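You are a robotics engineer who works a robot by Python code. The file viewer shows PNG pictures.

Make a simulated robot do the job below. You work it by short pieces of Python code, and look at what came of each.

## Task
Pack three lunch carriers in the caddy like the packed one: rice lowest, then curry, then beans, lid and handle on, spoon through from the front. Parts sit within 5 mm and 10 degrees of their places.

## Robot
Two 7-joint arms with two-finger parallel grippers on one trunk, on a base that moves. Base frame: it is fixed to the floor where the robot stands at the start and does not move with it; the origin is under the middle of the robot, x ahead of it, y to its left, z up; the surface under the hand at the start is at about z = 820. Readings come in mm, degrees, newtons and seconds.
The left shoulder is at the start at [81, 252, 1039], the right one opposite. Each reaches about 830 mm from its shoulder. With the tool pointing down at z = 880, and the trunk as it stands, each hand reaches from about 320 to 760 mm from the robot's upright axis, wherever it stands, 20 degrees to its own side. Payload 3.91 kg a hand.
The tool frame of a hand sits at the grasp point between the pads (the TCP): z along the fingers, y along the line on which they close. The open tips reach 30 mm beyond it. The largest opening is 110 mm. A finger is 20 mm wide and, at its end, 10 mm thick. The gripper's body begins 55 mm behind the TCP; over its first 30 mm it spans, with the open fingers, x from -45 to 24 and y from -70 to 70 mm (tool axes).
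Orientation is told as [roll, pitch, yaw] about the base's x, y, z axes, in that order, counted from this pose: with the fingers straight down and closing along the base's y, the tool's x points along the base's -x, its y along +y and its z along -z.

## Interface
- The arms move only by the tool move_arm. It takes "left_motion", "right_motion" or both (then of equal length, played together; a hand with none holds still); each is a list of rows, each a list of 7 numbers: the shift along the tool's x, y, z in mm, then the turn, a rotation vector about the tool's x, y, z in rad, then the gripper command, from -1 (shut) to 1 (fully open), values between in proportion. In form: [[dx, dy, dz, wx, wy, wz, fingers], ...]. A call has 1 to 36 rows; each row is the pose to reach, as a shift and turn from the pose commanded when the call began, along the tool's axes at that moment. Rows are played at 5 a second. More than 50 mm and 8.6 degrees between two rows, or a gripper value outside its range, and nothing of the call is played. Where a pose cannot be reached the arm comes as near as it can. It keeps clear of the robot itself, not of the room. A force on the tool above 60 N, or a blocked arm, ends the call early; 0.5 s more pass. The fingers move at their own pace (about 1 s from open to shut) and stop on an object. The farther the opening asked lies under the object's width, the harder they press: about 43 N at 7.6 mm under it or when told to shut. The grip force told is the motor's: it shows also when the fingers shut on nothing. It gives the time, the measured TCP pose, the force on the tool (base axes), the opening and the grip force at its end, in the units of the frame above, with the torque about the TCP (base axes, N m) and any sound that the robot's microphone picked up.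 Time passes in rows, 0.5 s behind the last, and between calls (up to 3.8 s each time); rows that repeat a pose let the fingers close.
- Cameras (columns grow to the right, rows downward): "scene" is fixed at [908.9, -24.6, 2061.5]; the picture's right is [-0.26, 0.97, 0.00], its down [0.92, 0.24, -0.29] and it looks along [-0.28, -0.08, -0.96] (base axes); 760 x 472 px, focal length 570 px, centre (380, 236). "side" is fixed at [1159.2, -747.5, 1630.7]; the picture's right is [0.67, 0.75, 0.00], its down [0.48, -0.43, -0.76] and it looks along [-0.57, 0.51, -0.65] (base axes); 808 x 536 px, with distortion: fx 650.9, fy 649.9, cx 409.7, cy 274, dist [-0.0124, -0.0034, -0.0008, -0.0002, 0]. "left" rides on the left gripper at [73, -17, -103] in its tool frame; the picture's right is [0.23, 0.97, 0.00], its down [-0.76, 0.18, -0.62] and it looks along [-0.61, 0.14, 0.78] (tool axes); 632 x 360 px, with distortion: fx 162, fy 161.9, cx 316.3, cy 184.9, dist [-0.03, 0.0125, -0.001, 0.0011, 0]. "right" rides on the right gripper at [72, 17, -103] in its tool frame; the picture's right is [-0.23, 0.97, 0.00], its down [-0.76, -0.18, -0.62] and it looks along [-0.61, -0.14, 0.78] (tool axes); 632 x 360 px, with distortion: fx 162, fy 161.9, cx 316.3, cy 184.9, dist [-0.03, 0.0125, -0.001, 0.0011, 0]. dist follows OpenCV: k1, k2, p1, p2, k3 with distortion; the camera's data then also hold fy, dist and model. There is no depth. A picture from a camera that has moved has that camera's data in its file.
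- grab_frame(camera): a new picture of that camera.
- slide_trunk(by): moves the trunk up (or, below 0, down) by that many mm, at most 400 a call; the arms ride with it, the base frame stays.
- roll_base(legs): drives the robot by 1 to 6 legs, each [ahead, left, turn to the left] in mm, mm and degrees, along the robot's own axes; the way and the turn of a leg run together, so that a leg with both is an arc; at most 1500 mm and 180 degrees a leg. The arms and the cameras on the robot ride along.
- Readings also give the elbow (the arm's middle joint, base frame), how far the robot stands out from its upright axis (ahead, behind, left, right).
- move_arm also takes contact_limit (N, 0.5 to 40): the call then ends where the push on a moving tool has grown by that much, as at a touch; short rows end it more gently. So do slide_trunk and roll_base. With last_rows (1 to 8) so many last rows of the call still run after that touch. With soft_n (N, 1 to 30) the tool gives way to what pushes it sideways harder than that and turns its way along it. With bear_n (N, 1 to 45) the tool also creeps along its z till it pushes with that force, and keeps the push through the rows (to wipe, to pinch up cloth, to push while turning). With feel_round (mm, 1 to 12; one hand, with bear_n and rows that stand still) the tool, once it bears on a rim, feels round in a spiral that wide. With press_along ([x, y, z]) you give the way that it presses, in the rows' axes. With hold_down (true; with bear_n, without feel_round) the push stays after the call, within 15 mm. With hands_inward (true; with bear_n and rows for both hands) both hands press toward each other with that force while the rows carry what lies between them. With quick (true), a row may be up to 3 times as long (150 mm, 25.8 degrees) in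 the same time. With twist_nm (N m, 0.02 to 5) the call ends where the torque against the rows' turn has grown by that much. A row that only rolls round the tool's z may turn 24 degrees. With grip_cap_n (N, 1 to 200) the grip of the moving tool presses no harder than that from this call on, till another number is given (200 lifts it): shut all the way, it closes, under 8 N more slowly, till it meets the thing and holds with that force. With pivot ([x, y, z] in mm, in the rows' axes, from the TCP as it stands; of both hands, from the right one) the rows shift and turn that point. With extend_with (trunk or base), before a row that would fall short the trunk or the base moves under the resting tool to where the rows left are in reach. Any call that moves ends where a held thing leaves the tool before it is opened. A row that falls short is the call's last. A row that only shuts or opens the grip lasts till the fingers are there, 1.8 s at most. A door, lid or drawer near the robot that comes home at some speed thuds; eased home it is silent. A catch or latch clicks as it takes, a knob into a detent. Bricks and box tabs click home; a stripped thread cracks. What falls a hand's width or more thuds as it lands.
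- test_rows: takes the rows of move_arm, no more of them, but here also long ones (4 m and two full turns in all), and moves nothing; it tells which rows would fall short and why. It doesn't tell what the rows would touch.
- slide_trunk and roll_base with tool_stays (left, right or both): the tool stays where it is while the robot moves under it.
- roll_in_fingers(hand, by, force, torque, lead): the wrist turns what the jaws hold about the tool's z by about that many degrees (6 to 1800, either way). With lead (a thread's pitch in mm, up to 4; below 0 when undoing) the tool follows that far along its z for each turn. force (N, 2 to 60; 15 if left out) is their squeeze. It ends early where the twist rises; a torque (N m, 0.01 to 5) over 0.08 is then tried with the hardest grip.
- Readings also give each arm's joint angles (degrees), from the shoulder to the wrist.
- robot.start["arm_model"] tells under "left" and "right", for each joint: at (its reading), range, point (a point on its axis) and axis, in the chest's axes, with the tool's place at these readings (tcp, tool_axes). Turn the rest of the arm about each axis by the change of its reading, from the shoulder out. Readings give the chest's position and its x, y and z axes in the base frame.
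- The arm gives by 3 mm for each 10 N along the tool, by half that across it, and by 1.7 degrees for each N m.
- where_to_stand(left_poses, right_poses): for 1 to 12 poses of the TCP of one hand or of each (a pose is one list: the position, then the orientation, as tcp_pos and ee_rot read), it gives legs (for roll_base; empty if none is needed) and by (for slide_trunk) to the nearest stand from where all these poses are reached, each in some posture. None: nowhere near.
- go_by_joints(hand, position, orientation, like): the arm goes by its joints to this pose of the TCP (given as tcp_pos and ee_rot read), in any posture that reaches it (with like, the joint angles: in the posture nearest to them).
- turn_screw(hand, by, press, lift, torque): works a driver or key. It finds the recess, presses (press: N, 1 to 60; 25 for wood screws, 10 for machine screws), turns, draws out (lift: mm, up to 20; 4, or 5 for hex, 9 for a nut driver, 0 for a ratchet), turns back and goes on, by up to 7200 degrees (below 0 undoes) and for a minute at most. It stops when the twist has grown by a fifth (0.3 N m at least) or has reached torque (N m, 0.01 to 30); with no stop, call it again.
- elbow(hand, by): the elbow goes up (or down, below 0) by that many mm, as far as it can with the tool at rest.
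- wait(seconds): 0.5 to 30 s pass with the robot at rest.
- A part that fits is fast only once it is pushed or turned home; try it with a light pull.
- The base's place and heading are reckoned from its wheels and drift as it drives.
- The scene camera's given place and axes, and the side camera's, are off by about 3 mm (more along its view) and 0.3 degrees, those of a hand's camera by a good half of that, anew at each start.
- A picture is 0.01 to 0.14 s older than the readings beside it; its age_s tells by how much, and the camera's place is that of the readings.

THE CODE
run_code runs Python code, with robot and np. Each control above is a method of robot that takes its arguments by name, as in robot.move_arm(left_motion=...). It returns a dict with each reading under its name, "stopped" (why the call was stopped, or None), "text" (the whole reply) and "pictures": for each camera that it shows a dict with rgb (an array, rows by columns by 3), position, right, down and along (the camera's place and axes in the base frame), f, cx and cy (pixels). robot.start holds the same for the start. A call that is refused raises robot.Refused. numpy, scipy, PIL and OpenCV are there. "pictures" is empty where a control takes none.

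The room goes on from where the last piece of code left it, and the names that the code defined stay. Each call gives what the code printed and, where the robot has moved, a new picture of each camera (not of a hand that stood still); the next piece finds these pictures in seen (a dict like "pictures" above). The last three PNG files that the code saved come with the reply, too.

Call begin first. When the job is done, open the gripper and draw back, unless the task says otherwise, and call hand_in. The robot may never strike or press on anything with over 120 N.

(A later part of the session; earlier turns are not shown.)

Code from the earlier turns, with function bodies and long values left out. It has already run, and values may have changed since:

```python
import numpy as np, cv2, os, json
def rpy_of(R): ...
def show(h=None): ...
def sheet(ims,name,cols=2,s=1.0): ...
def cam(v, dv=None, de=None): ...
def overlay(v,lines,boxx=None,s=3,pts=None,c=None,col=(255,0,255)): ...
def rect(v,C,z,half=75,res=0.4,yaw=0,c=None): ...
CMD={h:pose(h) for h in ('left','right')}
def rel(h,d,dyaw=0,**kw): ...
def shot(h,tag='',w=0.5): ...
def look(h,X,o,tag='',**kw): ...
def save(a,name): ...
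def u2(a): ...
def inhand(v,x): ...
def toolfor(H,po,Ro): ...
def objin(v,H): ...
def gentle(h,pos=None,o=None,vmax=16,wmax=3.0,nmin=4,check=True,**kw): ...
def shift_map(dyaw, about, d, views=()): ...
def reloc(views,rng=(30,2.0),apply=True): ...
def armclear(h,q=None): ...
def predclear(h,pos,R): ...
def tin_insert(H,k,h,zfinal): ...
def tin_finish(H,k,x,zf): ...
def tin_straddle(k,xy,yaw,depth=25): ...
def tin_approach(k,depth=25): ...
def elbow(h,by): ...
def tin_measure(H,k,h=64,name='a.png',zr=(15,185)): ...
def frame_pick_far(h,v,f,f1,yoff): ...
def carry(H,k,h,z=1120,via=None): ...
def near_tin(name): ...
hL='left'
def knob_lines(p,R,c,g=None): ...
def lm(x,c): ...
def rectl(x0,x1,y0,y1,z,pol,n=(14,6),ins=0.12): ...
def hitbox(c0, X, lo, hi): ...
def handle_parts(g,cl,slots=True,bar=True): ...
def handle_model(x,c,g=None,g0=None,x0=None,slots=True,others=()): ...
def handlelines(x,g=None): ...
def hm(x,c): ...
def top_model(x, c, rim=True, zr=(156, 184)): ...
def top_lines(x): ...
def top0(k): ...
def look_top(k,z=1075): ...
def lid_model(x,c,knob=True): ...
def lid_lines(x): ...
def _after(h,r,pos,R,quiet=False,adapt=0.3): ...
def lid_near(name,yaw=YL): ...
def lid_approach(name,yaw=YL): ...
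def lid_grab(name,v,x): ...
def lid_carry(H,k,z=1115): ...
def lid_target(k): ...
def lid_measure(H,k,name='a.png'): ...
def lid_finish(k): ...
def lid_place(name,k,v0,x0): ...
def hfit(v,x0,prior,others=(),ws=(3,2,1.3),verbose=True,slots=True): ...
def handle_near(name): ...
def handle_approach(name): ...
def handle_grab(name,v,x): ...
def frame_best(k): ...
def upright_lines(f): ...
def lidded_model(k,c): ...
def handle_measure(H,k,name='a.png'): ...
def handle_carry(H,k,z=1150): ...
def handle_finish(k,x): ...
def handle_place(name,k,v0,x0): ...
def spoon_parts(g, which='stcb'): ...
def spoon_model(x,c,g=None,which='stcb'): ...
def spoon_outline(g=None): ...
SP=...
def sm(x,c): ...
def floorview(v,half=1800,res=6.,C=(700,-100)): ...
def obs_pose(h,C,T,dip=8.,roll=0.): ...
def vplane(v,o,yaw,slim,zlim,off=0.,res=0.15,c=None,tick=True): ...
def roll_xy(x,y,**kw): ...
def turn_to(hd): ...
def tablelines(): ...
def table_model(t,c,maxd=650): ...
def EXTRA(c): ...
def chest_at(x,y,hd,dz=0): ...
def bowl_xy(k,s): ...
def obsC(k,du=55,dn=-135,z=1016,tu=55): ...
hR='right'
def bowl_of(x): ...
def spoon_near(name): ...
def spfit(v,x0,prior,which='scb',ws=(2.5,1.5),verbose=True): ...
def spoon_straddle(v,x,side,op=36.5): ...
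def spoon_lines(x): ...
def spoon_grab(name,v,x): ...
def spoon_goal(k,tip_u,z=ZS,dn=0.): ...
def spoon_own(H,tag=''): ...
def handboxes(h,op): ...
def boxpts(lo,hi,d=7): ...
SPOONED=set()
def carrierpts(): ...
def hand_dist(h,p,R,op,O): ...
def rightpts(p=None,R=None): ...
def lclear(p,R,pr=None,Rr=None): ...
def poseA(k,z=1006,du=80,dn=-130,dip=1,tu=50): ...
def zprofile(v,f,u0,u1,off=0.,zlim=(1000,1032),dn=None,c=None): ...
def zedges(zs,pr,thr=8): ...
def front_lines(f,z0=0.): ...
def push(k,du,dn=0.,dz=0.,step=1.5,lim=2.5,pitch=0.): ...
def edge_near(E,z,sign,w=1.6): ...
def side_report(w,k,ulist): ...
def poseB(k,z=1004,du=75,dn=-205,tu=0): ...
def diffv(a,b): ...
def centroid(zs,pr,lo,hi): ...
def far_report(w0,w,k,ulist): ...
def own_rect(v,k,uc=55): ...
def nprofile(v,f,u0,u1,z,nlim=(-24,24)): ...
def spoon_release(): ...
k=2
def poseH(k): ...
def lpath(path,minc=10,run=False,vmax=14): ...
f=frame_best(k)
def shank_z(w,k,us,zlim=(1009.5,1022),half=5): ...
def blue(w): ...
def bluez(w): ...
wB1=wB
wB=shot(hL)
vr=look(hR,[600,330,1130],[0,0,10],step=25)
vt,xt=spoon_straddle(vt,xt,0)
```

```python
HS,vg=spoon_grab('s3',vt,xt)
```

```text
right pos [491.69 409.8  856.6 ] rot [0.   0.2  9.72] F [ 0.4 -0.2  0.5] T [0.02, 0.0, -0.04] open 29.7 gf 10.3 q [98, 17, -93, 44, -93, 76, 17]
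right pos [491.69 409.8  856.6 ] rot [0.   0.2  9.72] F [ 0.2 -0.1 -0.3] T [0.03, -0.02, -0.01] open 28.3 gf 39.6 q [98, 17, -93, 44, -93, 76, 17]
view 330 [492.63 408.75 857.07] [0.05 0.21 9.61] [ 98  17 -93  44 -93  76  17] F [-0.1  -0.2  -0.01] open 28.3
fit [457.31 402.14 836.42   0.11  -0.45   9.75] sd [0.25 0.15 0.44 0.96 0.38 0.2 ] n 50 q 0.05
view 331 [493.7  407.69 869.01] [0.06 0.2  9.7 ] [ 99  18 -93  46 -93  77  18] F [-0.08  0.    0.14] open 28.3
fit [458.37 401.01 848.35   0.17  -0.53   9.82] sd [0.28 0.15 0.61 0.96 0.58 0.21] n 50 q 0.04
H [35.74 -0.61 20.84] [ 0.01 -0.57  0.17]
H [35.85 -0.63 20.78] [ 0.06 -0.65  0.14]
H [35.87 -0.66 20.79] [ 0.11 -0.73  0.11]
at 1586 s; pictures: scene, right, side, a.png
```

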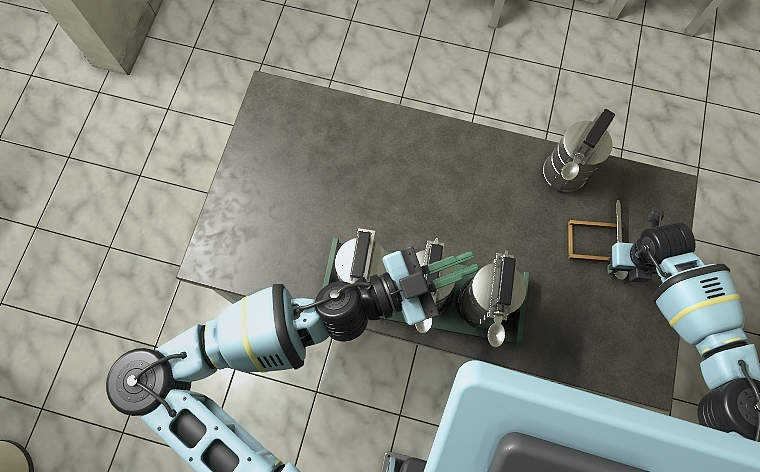

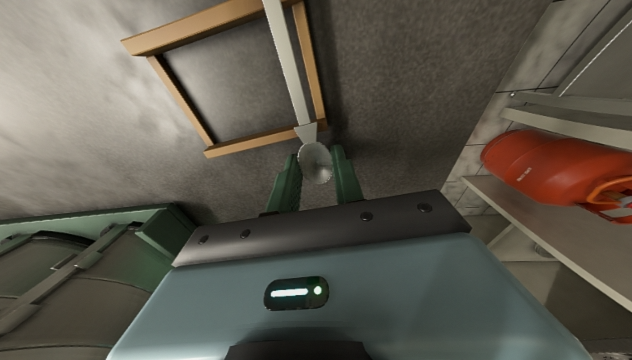

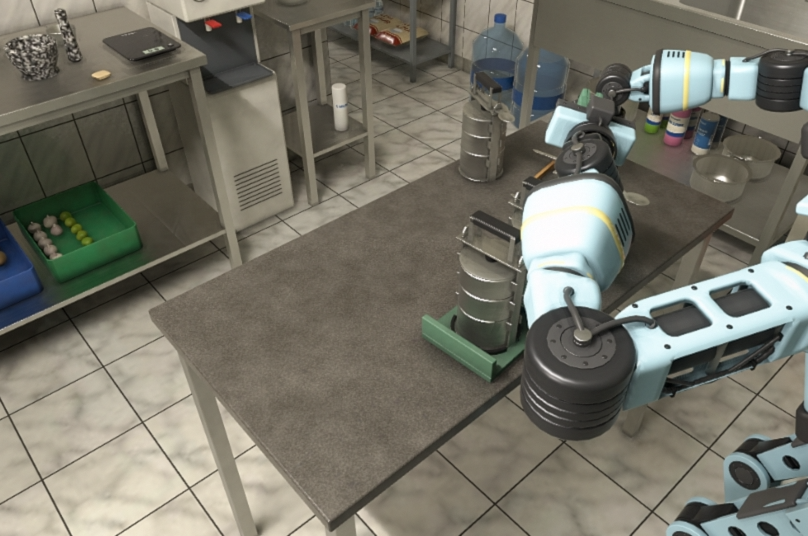

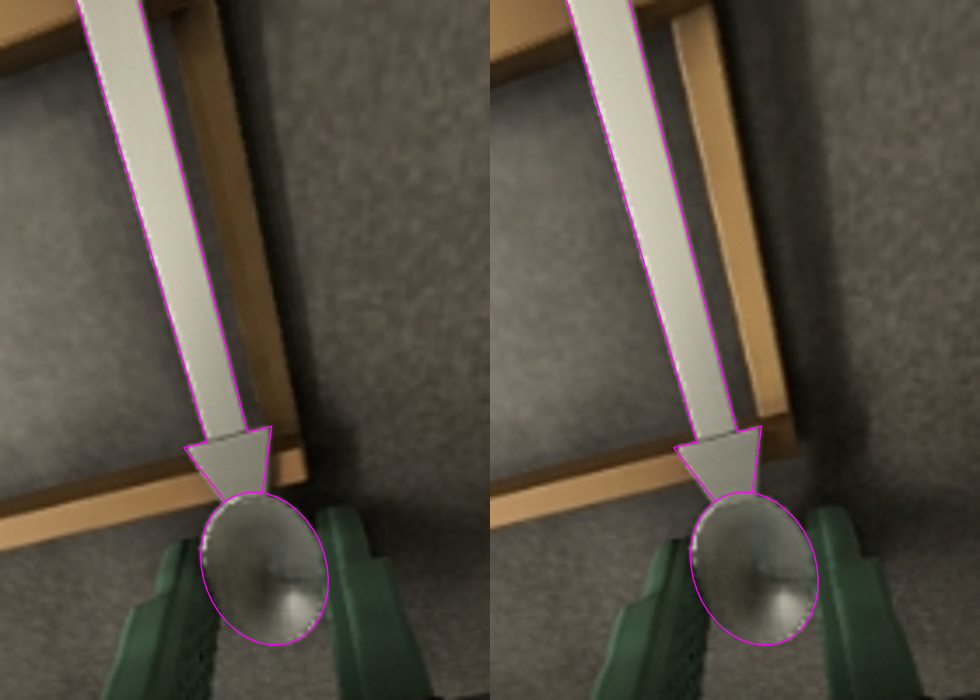

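```python
_x=objin(vg,HS);_x[3]=0;_x[4]=-0.2;HS=inhand(vg,_x)
gentle(hR,CMD[hR][0]+[70,10,45])
gentle(hR,[660,385,1040],vmax=25)
gentle(hR,[750,335,1140],[0,0,5],vmax=25)
show(hR);print(armclear(hL),armclear(hR))
roll_xy(1222,-100)
show();print(armclear(hL),armclear(hR),lclear(*CMD[hL]))
gentle(hR,[690,70,1150],[0,0,5],vmax=25)
vr=shot(hR);reloc([vr],rng=(9,1.0))
save(overlay(vr,tablelines()+spoon_lines(objin(vr,HS)),None,2),'a.png')
```

```text
right pos [ 750.19  333.98 1140.6 ] rot [0.3  0.3  4.92] F [-0.4 -0.2  0.4] T [0.01, 0.03, 0.01] open 28.3 gf 38.8 q [126, 38, -83, 118, -71, 99, 76]
109.8991757820763 288.18141053272484
base [1218.72  -86.03  179.02] stopped None out [488.0, 280.0, 632.0, 499.0]
left pos [ 759.   -238.39 1199.5 ] rot [ 96.2  -77.    29.42] F [-0.9 -0.7  0. ] T [0.01, 0.02, -0.01] open 9.3 gf 0.0 q [94, 73, -72, 134, 26, -8, 49]
right pos [ 836.67   59.01 1139.4 ] rot [0.3  0.1  4.52] F [-0.4  0.6 -0.4] T [-0.01, -0.03, 0.01] open 28.3 gf 38.8 q [126, 38, -83, 118, -71, 99, 76]
293.5548313567062 228.6038977928684 (153, 201)
view 332 [ 690.89   69.71 1152.14] [0.11 0.14 5.03] [124  28 -84  84 -80 103  51] F [-0.22  0.05 -0.42] open 28.3
coarse [0.72 0.28 0.5 ] 679 median 300
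map seen at [-2.78 -2.6  -0.37]
ODO -0.01 [36.49 22.44  0.  ] base [1221.48  -83.51  179.39]
at 1599 s; pictures: scene, right, left, side, a.png
```

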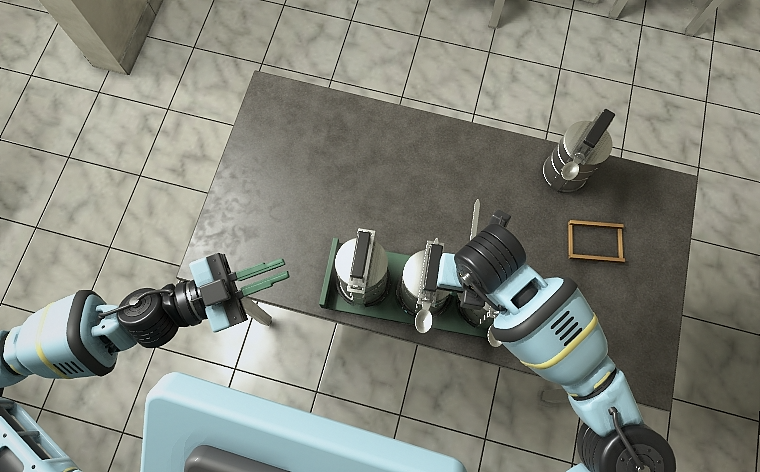

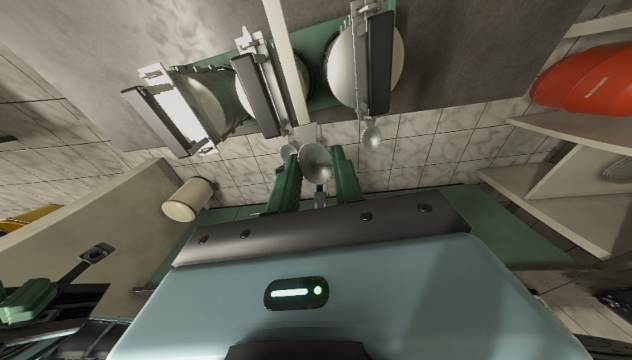

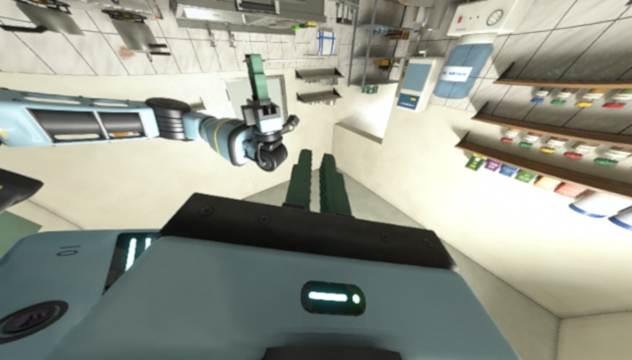

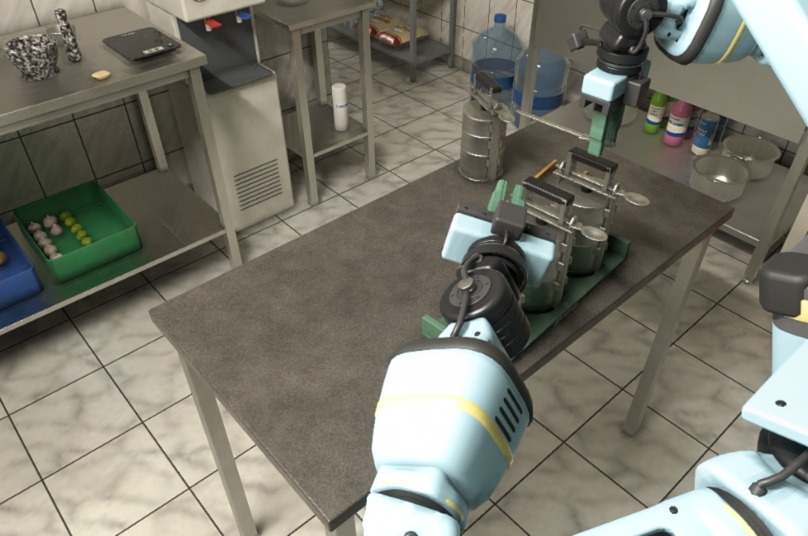

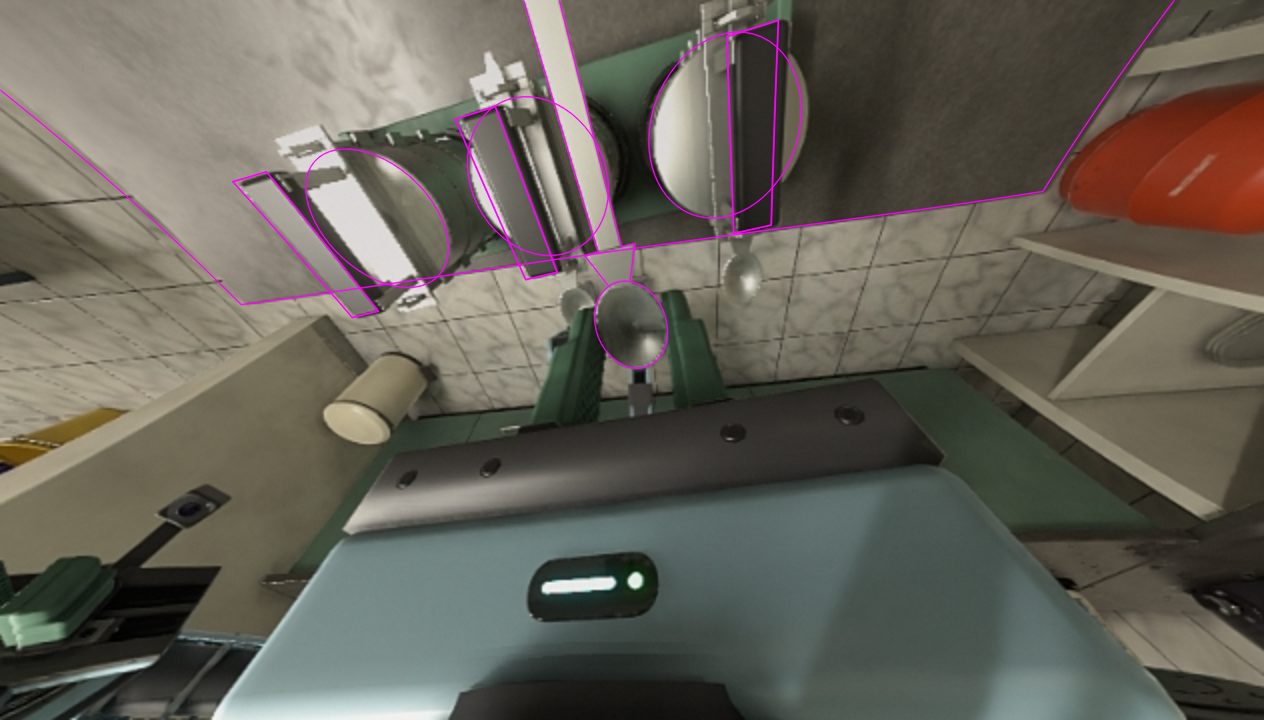

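```python
k=1;f=frame_best(k)
pA,RA=poseA(k,1006,70);pB,RB=poseB(k,du=75,dn=-218);pH,RH=poseH(k)
pr,Rr=toolfor(HS,*spoon_goal(k,80,z=1013.2))
print('right goal',pr,rpy_of(Rr),predclear(hR,pr,Rr))
for n_,(p_,R_) in dict(A=(pA,RA),B=(pB,RB),H=(pH,RH)).items():
    print(n_,p_,rpy_of(R_),lclear(p_,R_,pr,Rr),predclear(hL,p_,R_))
gentle(hR,[830,-20,1140],Rr,vmax=25)
gentle(hR,[pr[0]+10,pr[1]+3,1125],Rr,vmax=25)
gentle(hR,pr+[10,1,0],Rr,vmax=14)
gentle(hR,pr,Rr,vmax=5)
vr=shot(hR)
pH=pH+[0,0,4]
lpath([(pH+[15,-40,30],RH),(pH,RH)],run=True)
wH=shot(hL)
ims=[rect(wH,f[:2]+60*u2(f[2]),z,half=45,res=0.15,yaw=f[2]) for z in (1008.7,1015.0)]
sheet(ims,'a.png',2);save(overlay(wH,spoon_lines(objin(vr,HS))+front_lines(f),(200,0,460,140),5),'b.png')
```

```text
right goal [ 899.82 -105.06 1033.73] [0.06 0.4  5.21] (159, np.float64(0.0), [115, 10, -88, 116, -85, 90, 100])
A [ 736.61 -164.18 1086.77] [ 99.49 -76.84  26.28] (25, 41) (192, np.float64(0.0), [66, 53, -60, 126, 5, -12, 46])
B [ 747.89 -251.25 1083.32] [ 95.88 -76.94  30.62] (90, 91) (270, np.float64(0.0), [57, 68, -51, 127, 16, 1, 39])
H [ 714.86 -131.13 1092.86] [ 20.02 -54.31  96.52] (11, 14) (170, np.float64(0.0), [109, 46, -88, 118, 72, -37, 8])
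view 333 [ 902.1  -106.74 1034.17] [0.02 0.55 5.39] [118  10 -92 116 -84  86 100] F [ 0.07 -0.13 -0.11] open 28.3
clear [[50, 38], [15, 14]]
view 334 [ 714.99 -131.09 1096.3 ] [ 19.64 -54.29  96.84] [ 132   42 -117  117   70  -19   22] F [-0.27 -0.07  0.  ] open 9.3
at 1613 s; pictures: scene, right, left, side, a.png, b.png
```

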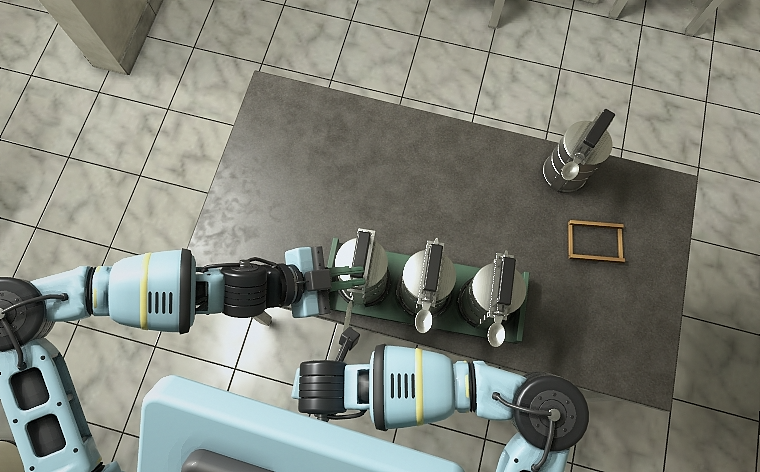

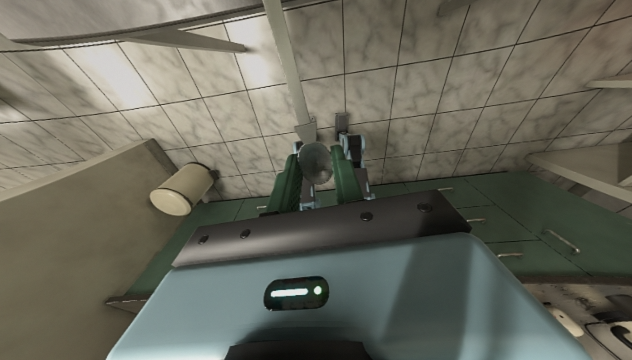

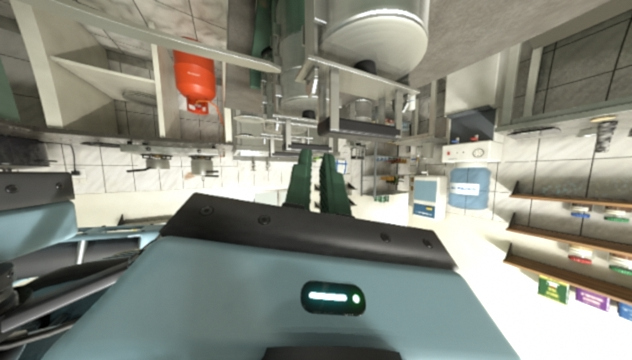

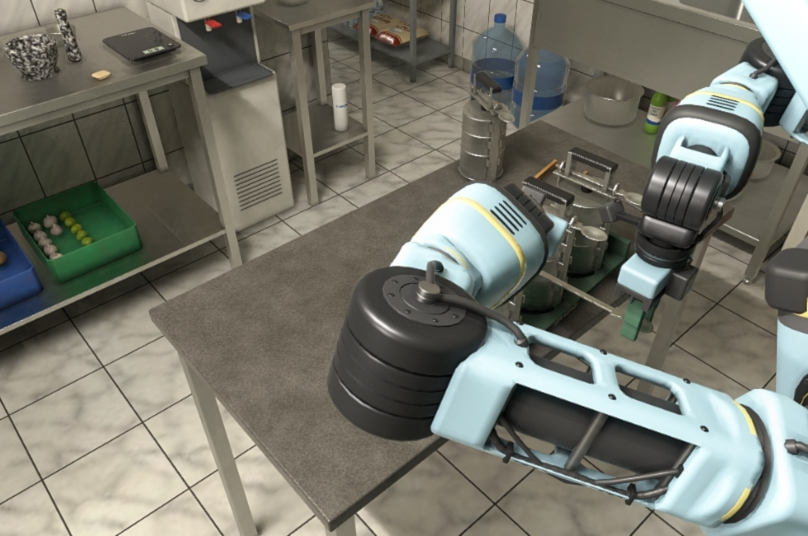

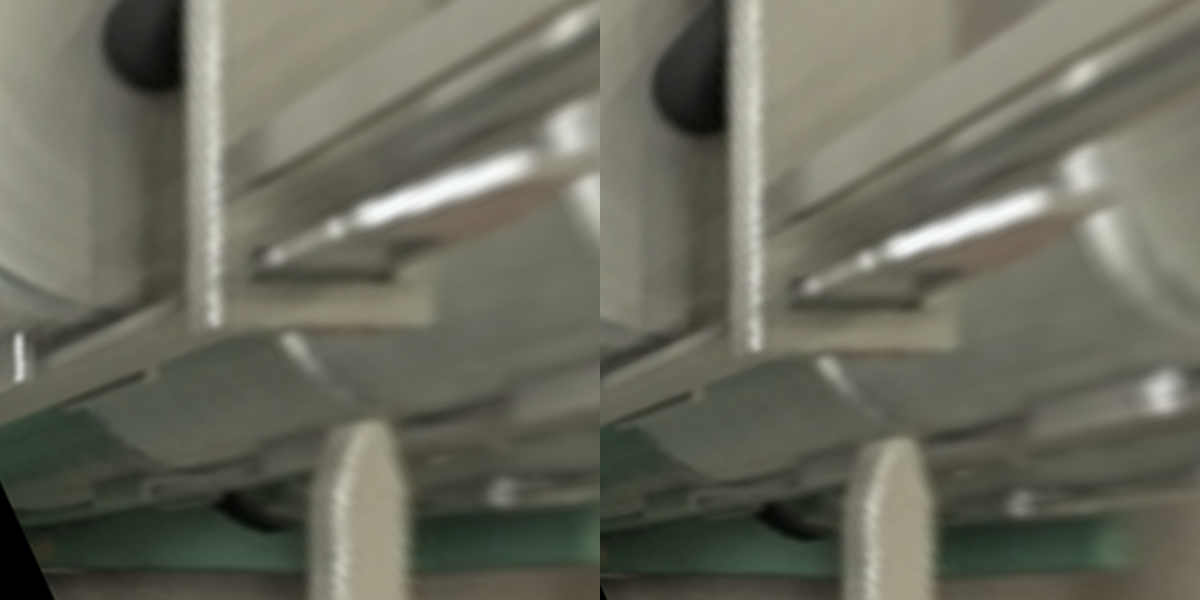

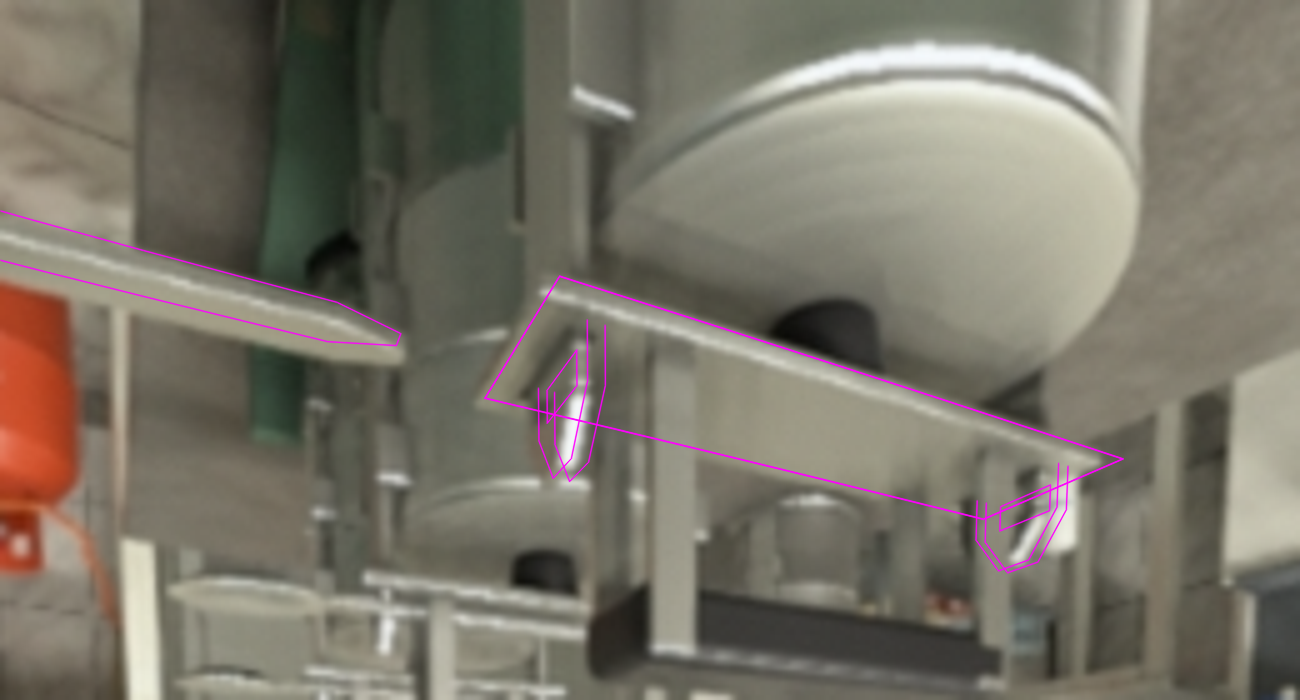

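```python
lpath([(pH+[15,-40,30],RH),(pA+[25,-40,35],RA),(pA+[15,-15,5],RA),(pA,RA)],run=True)
wA=shot(hL);print(armclear(hL))
side_report(wA,k,[(90,100),(100,115),(115,130)])
for r_ in shank_z(wA,k,range(90,195,20),zlim=(1010,1021)): print(r_)
save(vplane(wA,f,f[2],(20,140),(995,1035),res=0.1),'a.png')
save(overlay(wA,spoon_lines(objin(vr,HS))+front_lines(f),(200,0,460,140),5),'b.png')
```

```text
clear [[21, 19], [55, 35], [42, 37], [25, 38]]
view 335 [ 738.09 -164.34 1087.63] [ 98.9  -76.9   26.73] [ 66  53 -61 126   2 -12  49] F [-0.42 -0.02 -0.14] open 9.3
192.47194682647395
plate bottom/top [(1005.9, 1009.0), (1006.0, 1009.1), (1006.1, 1009.2)]
slot [(1003.3, -13), (1006.0, 87), (1009.3, -99), (1010.8, 28), (1016.2, -11), (1017.2, 14), (1019.1, 14), (1020.6, 22), (1023.0, 14), (1026.6, -101), (1028.1, 21)]
shank 90 100 [(1013.0, -76), (1014.1, 35), (1015.9, 36), (1018.6, -61)]
shank 100 115 [(1010.0, 113), (1013.0, -92), (1016.0, 39)]
shank 115 130 [(1010.2, 49), (1013.1, -113), (1016.1, 60)]
(90, np.float64(1018.93), np.float64(1020.39), np.float64(1019.66), -79, 33)
(110, np.float64(1013.02), np.float64(1016.13), np.float64(1014.58), -105, 47)
(130, np.float64(1013.04), np.float64(1015.95), np.float64(1014.5), -115, 61)
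(150, np.float64(1013.0), np.float64(1015.87), np.float64(1014.44), -15, 47)
(170, np.float64(1012.98), np.float64(1016.35), np.float64(1014.67), -121, 66)
(190, np.float64(1013.11), np.float64(1016.39), np.float64(1014.75), -70, 79)
at 1621 s; pictures: scene, left, side, a.png, b.png
```

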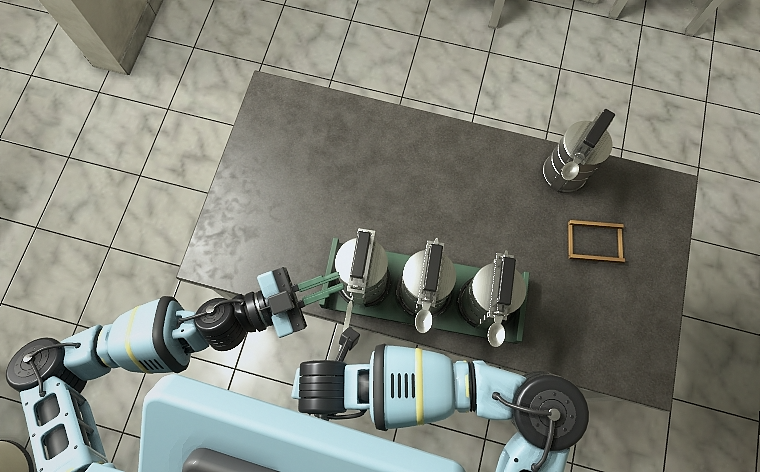

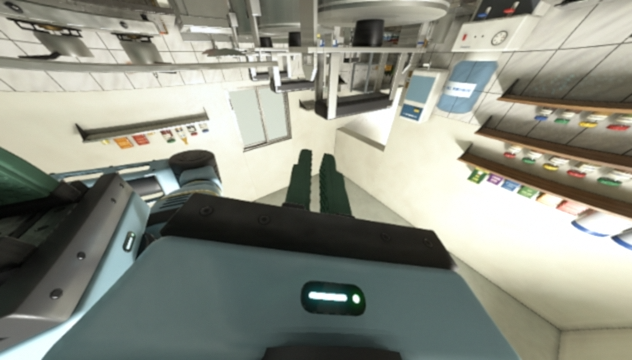

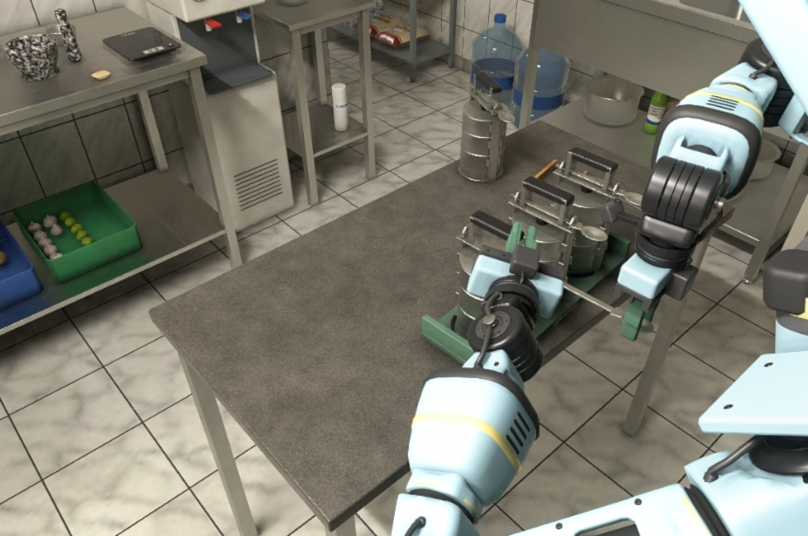

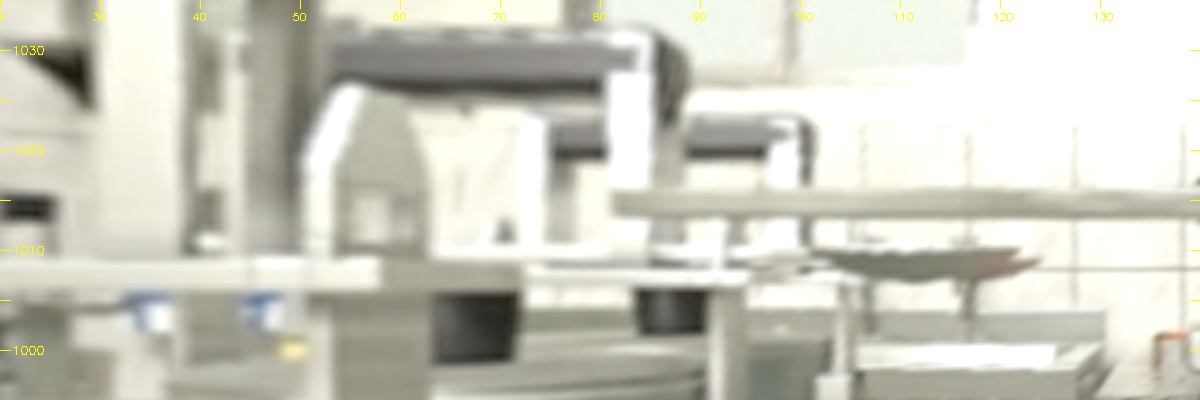

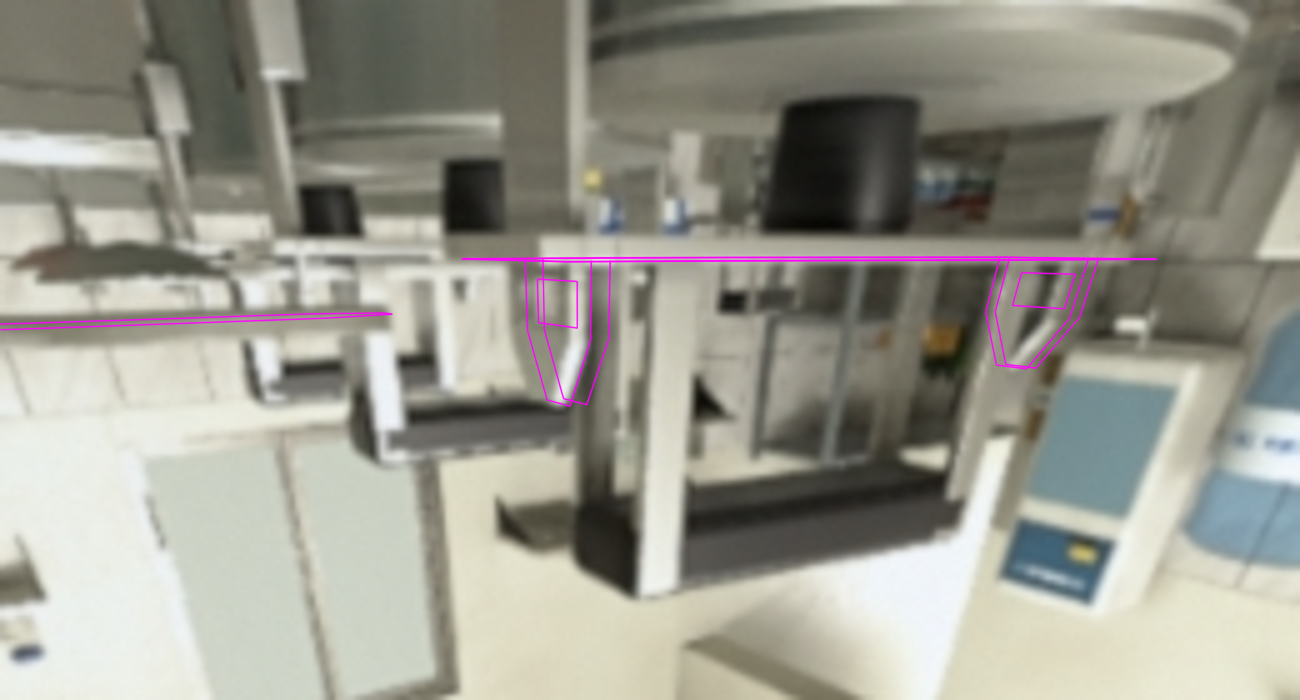

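```python
d_=-(1.2*u2(f[2])+3.8*u2(f[2]+90));shift_map(0,[0,0],d_,[wA,wH,vr])
push(k,4,dn=2.4,dz=-0.5,step=1.5);push(k,4,dn=2.4,dz=-0.4,step=1.5)
wA=shot(hL);side_report(wA,k,[(95,115),(115,130)])
pH,RH=poseH(k);pH=pH+[-2,-4,6]
lpath([(CMD[hL][0]+[15,-15,5],RA),(pA+[25,-45,35],RA),(pH+[10,-40,30],RH),(pH,RH)],run=True,minc=9)
wH=shot(hL)
ims=[rect(wH,f[:2]+60*u2(f[2]),z,half=45,res=0.15,yaw=f[2]) for z in (1009.1,1015.1)]
sheet(ims,'a.png',2);save(vplane(wA,f,f[2],(20,140),(995,1035),res=0.1),'b.png');print(cam(wH)['position'])
```

```text
ODO -0.01 [35.65 18.55  0.  ] base [1220.63  -87.41  179.39]
push 4 ok tcp u 239.2 n -1.1 z 1033.2 F [-0.7, 0.5, -0.8] T [0.0, -0.01, -0.01]
push 4 ok tcp u 234.4 n 2.2 z 1033.8 F [0.3, 0.5, 0.2] T [0.03, -0.01, 0.01]
view 336 [ 737.17 -168.3  1087.59] [ 98.89 -76.9   26.79] [ 66  53 -61 126   2 -12  49] F [ 0.24 -0.18 -0.13] open 9.3
plate bottom/top [(1005.9, 1009.0), (1006.0, 1009.1), (1006.0, 1009.2)]
slot [(1003.5, -11), (1006.0, 47), (1009.3, -62), (1010.8, 60), (1013.4, -11), (1015.3, -16), (1016.2, -14), (1017.2, 16), (1026.6, -79), (1028.1, 32)]
shank 95 115 [(1010.0, 103), (1011.7, -76), (1014.7, 42)]
shank 115 130 [(1010.4, 42), (1011.8, -100), (1014.6, 76)]
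clear [[29, 33], [52, 34], [51, 34], [16, 14]]
view 337 [ 714.65 -136.4  1098.44] [ 20.45 -54.43  96.01] [ 134   41 -120  117   69  -16   23] F [ 0.03 -0.14 -0.28] open 9.3
[ 778.28 -247.86 1090.09]
at 1631 s; pictures: scene, right, left, side, a.png, b.png
```

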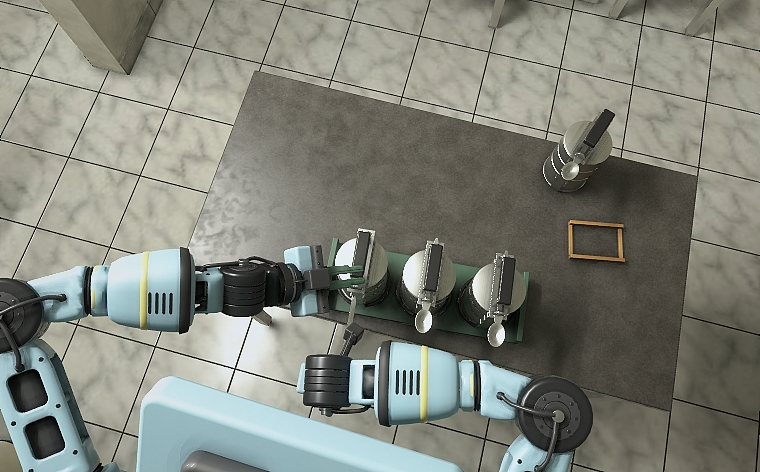

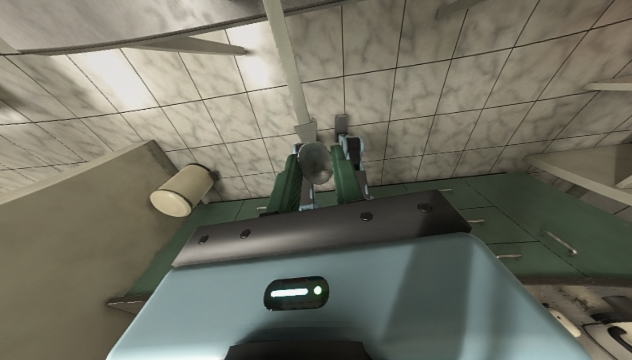

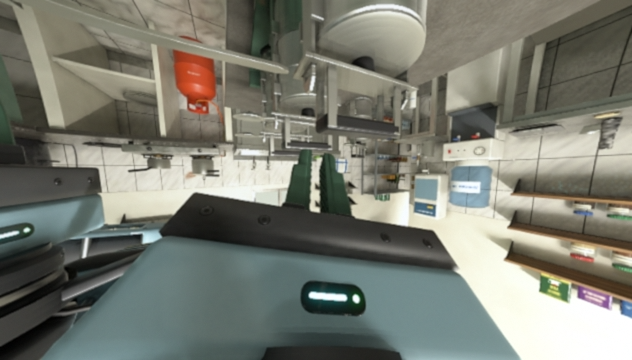

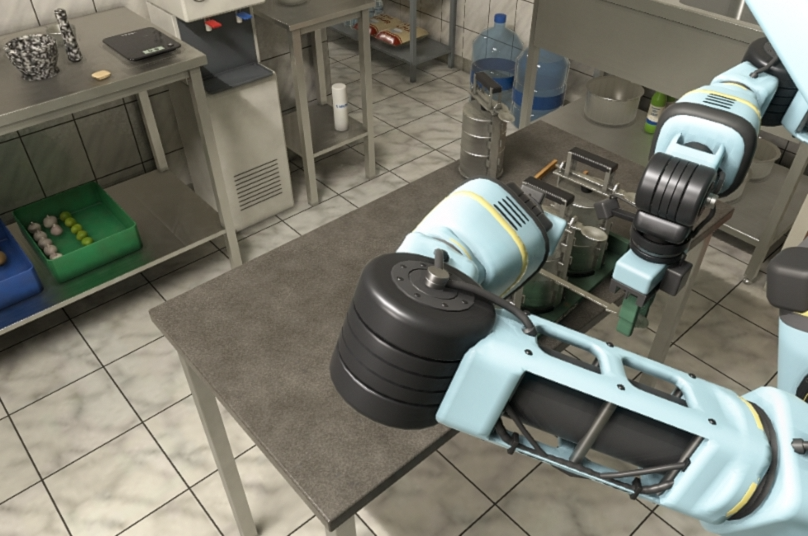

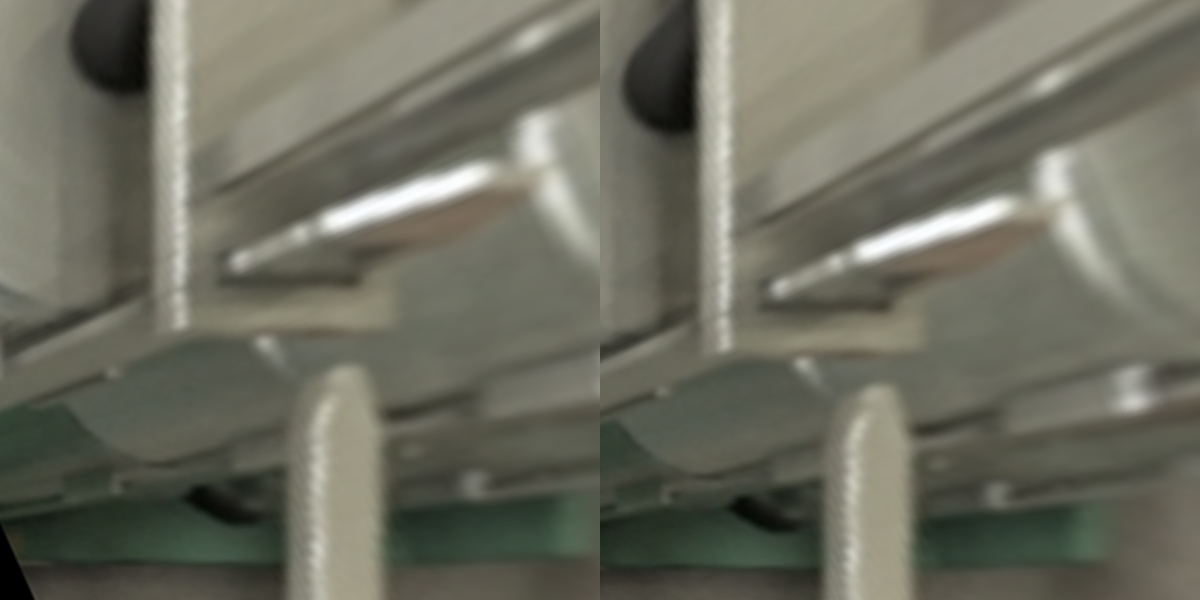

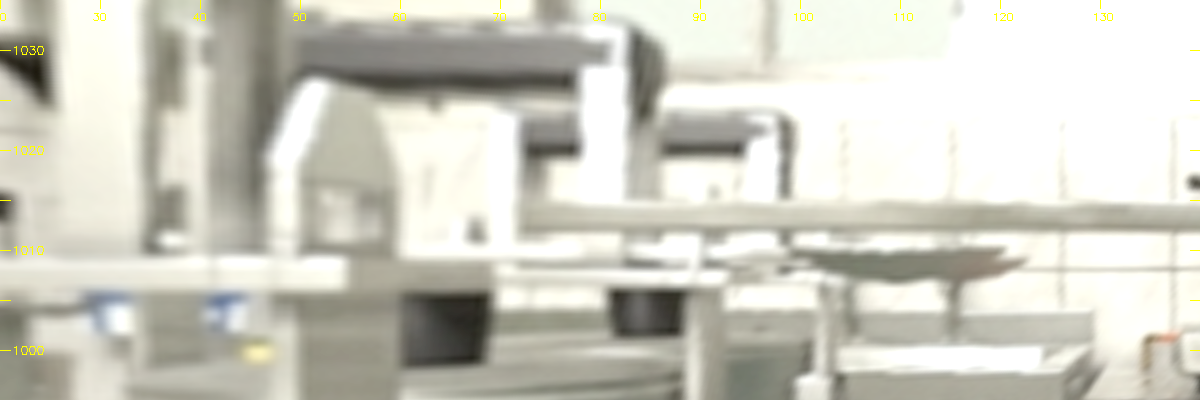

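```python
pA,RA=poseA(k,1006,70);pA=pA+[0,-4,0];pB,RB=poseB(k,du=75,dn=-218)
lpath([(pH+[10,-40,30],RH),(pA+[20,-45,35],RA),(pA+[10,-15,5],RA),(pA,RA)],run=True,minc=9)
push(k,12.5,dn=0.7,dz=0.35)
wA=shot(hL);side_report(wA,k,[(62,68),(95,115),(115,130)]);print(lclear(*CMD[hL]))
save(vplane(wA,f,f[2],(20,140),(995,1035),res=0.1),'a.png')
```

```text
clear [[22, 21], [55, 35], [42, 36], [26, 36]]
push 12.5 ok tcp u 221.6 n 0.9 z 1034.0 F [0.7, 0.5, -0.4] T [0.02, -0.01, -0.02]
view 338 [ 736.89 -168.88 1085.29] [ 98.74 -76.75  27.07] [ 62  52 -59 124   6 -11  43] F [0.06 0.38 0.48] open 9.3
plate bottom/top [(1005.2, 1010.4), (1005.3, 1008.6), (1005.4, 1008.7)]
slot [(1003.3, -11), (1005.7, 42), (1009.0, -58), (1010.4, 68), (1011.8, -10), (1013.6, 10), (1015.4, -56), (1016.5, 21), (1019.7, -9), (1023.9, 10), (1025.9, -57), (1027.3, 17), (1029.6, 14)]
shank 62 68 [(1010.8, -64), (1012.0, 31), (1013.8, 42)]
shank 95 115 [(1010.9, -90), (1013.7, 43)]
shank 115 130 [(1011.0, -109), (1013.9, 61)]
(26, 25)
at 1641 s; pictures: scene, right, left, side, a.png
```

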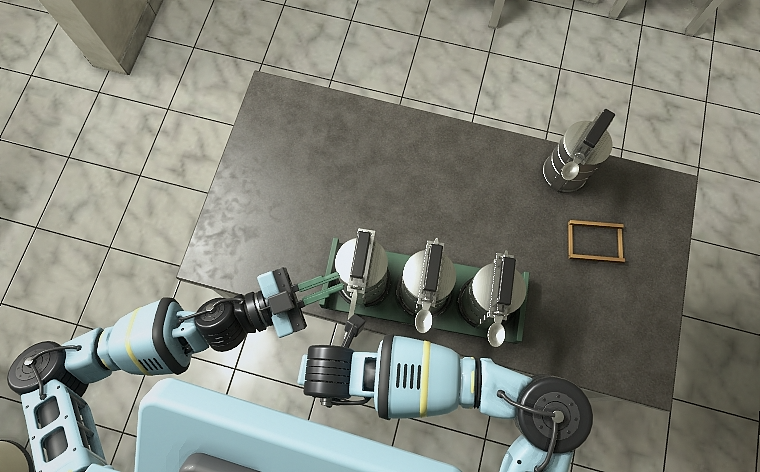

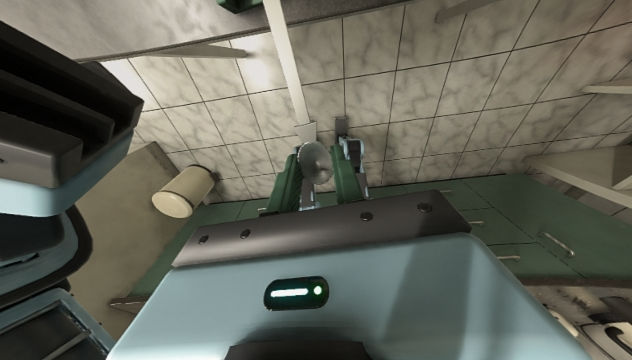

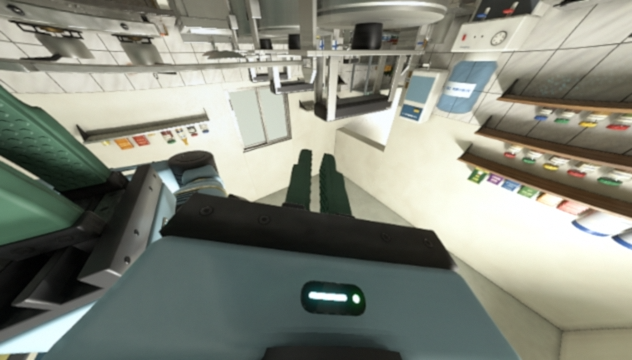

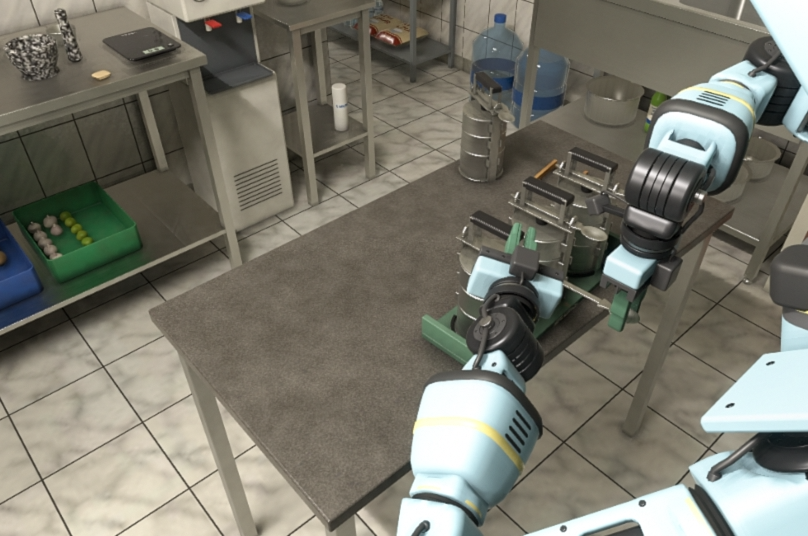

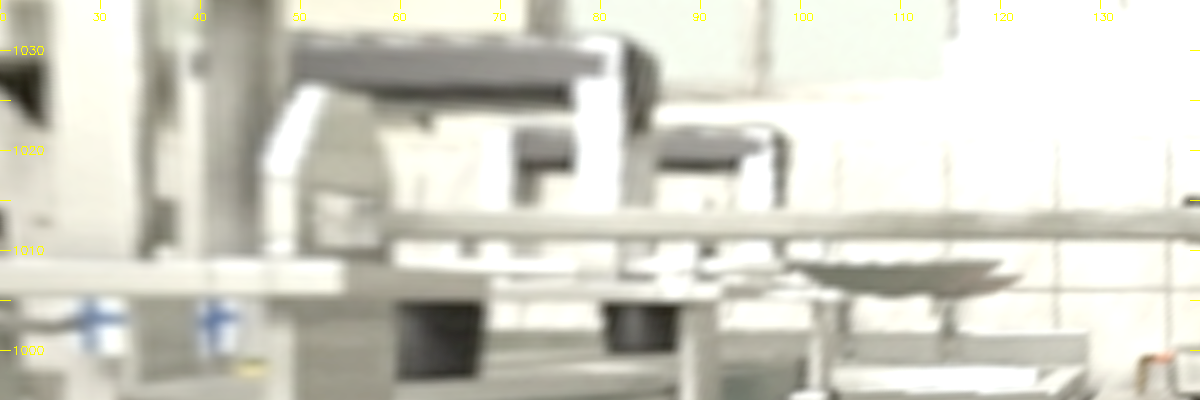

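```python
ims=[]
ok=push(k,7,dz=0.3,step=1.0)
w1=shot(hL);side_report(w1,k,[(62,68),(100,115)]);ims.append(vplane(w1,f,f[2],(20,100),(998,1030),res=0.08))
if ok:
    ok=push(k,7,step=1.0)
    w2=shot(hL);side_report(w2,k,[(62,68),(100,115)]);ims.append(vplane(w2,f,f[2],(20,100),(998,1030),res=0.08))
    ims.append(vplane(diffv(wA,w2),f,f[2],(20,100),(998,1030),res=0.08))
sheet(ims,'a.png',1);print(lclear(*CMD[hL]))
```

```text
push 7 ok tcp u 214.0 n 3.1 z 1033.6 F [-0.1, -0.4, -0.7] T [0.02, -0.03, -0.01]
view 339 [ 736.89 -168.87 1085.33] [ 98.74 -76.75  27.07] [ 62  52 -59 124   6 -11  43] F [ 0.15 -0.21  0.1 ] open 9.3
plate bottom/top [(1005.3, 1010.5), (1005.3, 1008.6), (1005.4, 1008.8)]
slot [(1003.3, -12), (1005.7, 45), (1009.0, -64), (1010.4, 30), (1011.5, -29), (1012.5, 18), (1014.3, 43), (1015.4, -40), (1016.4, 21), (1025.9, -57), (1027.3, 16), (1029.6, 14)]
shank 62 68 [(1011.3, -69), (1012.4, 38), (1014.4, 36)]
shank 100 115 [(1011.5, -107), (1014.4, 57)]
push 7 ok tcp u 207.9 n 3.9 z 1032.6 F [1.1, -1.9, -0.1] T [-0.06, -0.01, 0.26]
view 340 [ 737.02 -169.02 1085.29] [ 98.76 -76.75  27.  ] [ 62  52 -59 124   6 -11  43] F [0.05 0.22 0.02] open 9.3
plate bottom/top [(1005.3, 1010.5), (1005.3, 1008.6), (1005.4, 1008.7)]
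slot [(1003.3, -13), (1005.7, 55), (1009.0, -69), (1010.3, 26), (1011.1, -24), (1012.0, 23), (1013.7, 33), (1015.3, -53), (1016.5, 30), (1019.6, -9), (1023.4, 9), (1025.9, -61), (1027.2, 16), (1029.6, 17)]
shank 62 68 [(1010.7, -76), (1011.8, 54), (1013.6, 35)]
shank 100 115 [(1011.0, -103), (1013.8, 52)]
(26, 13)
at 1646 s; pictures: scene, right, side, a.png
```

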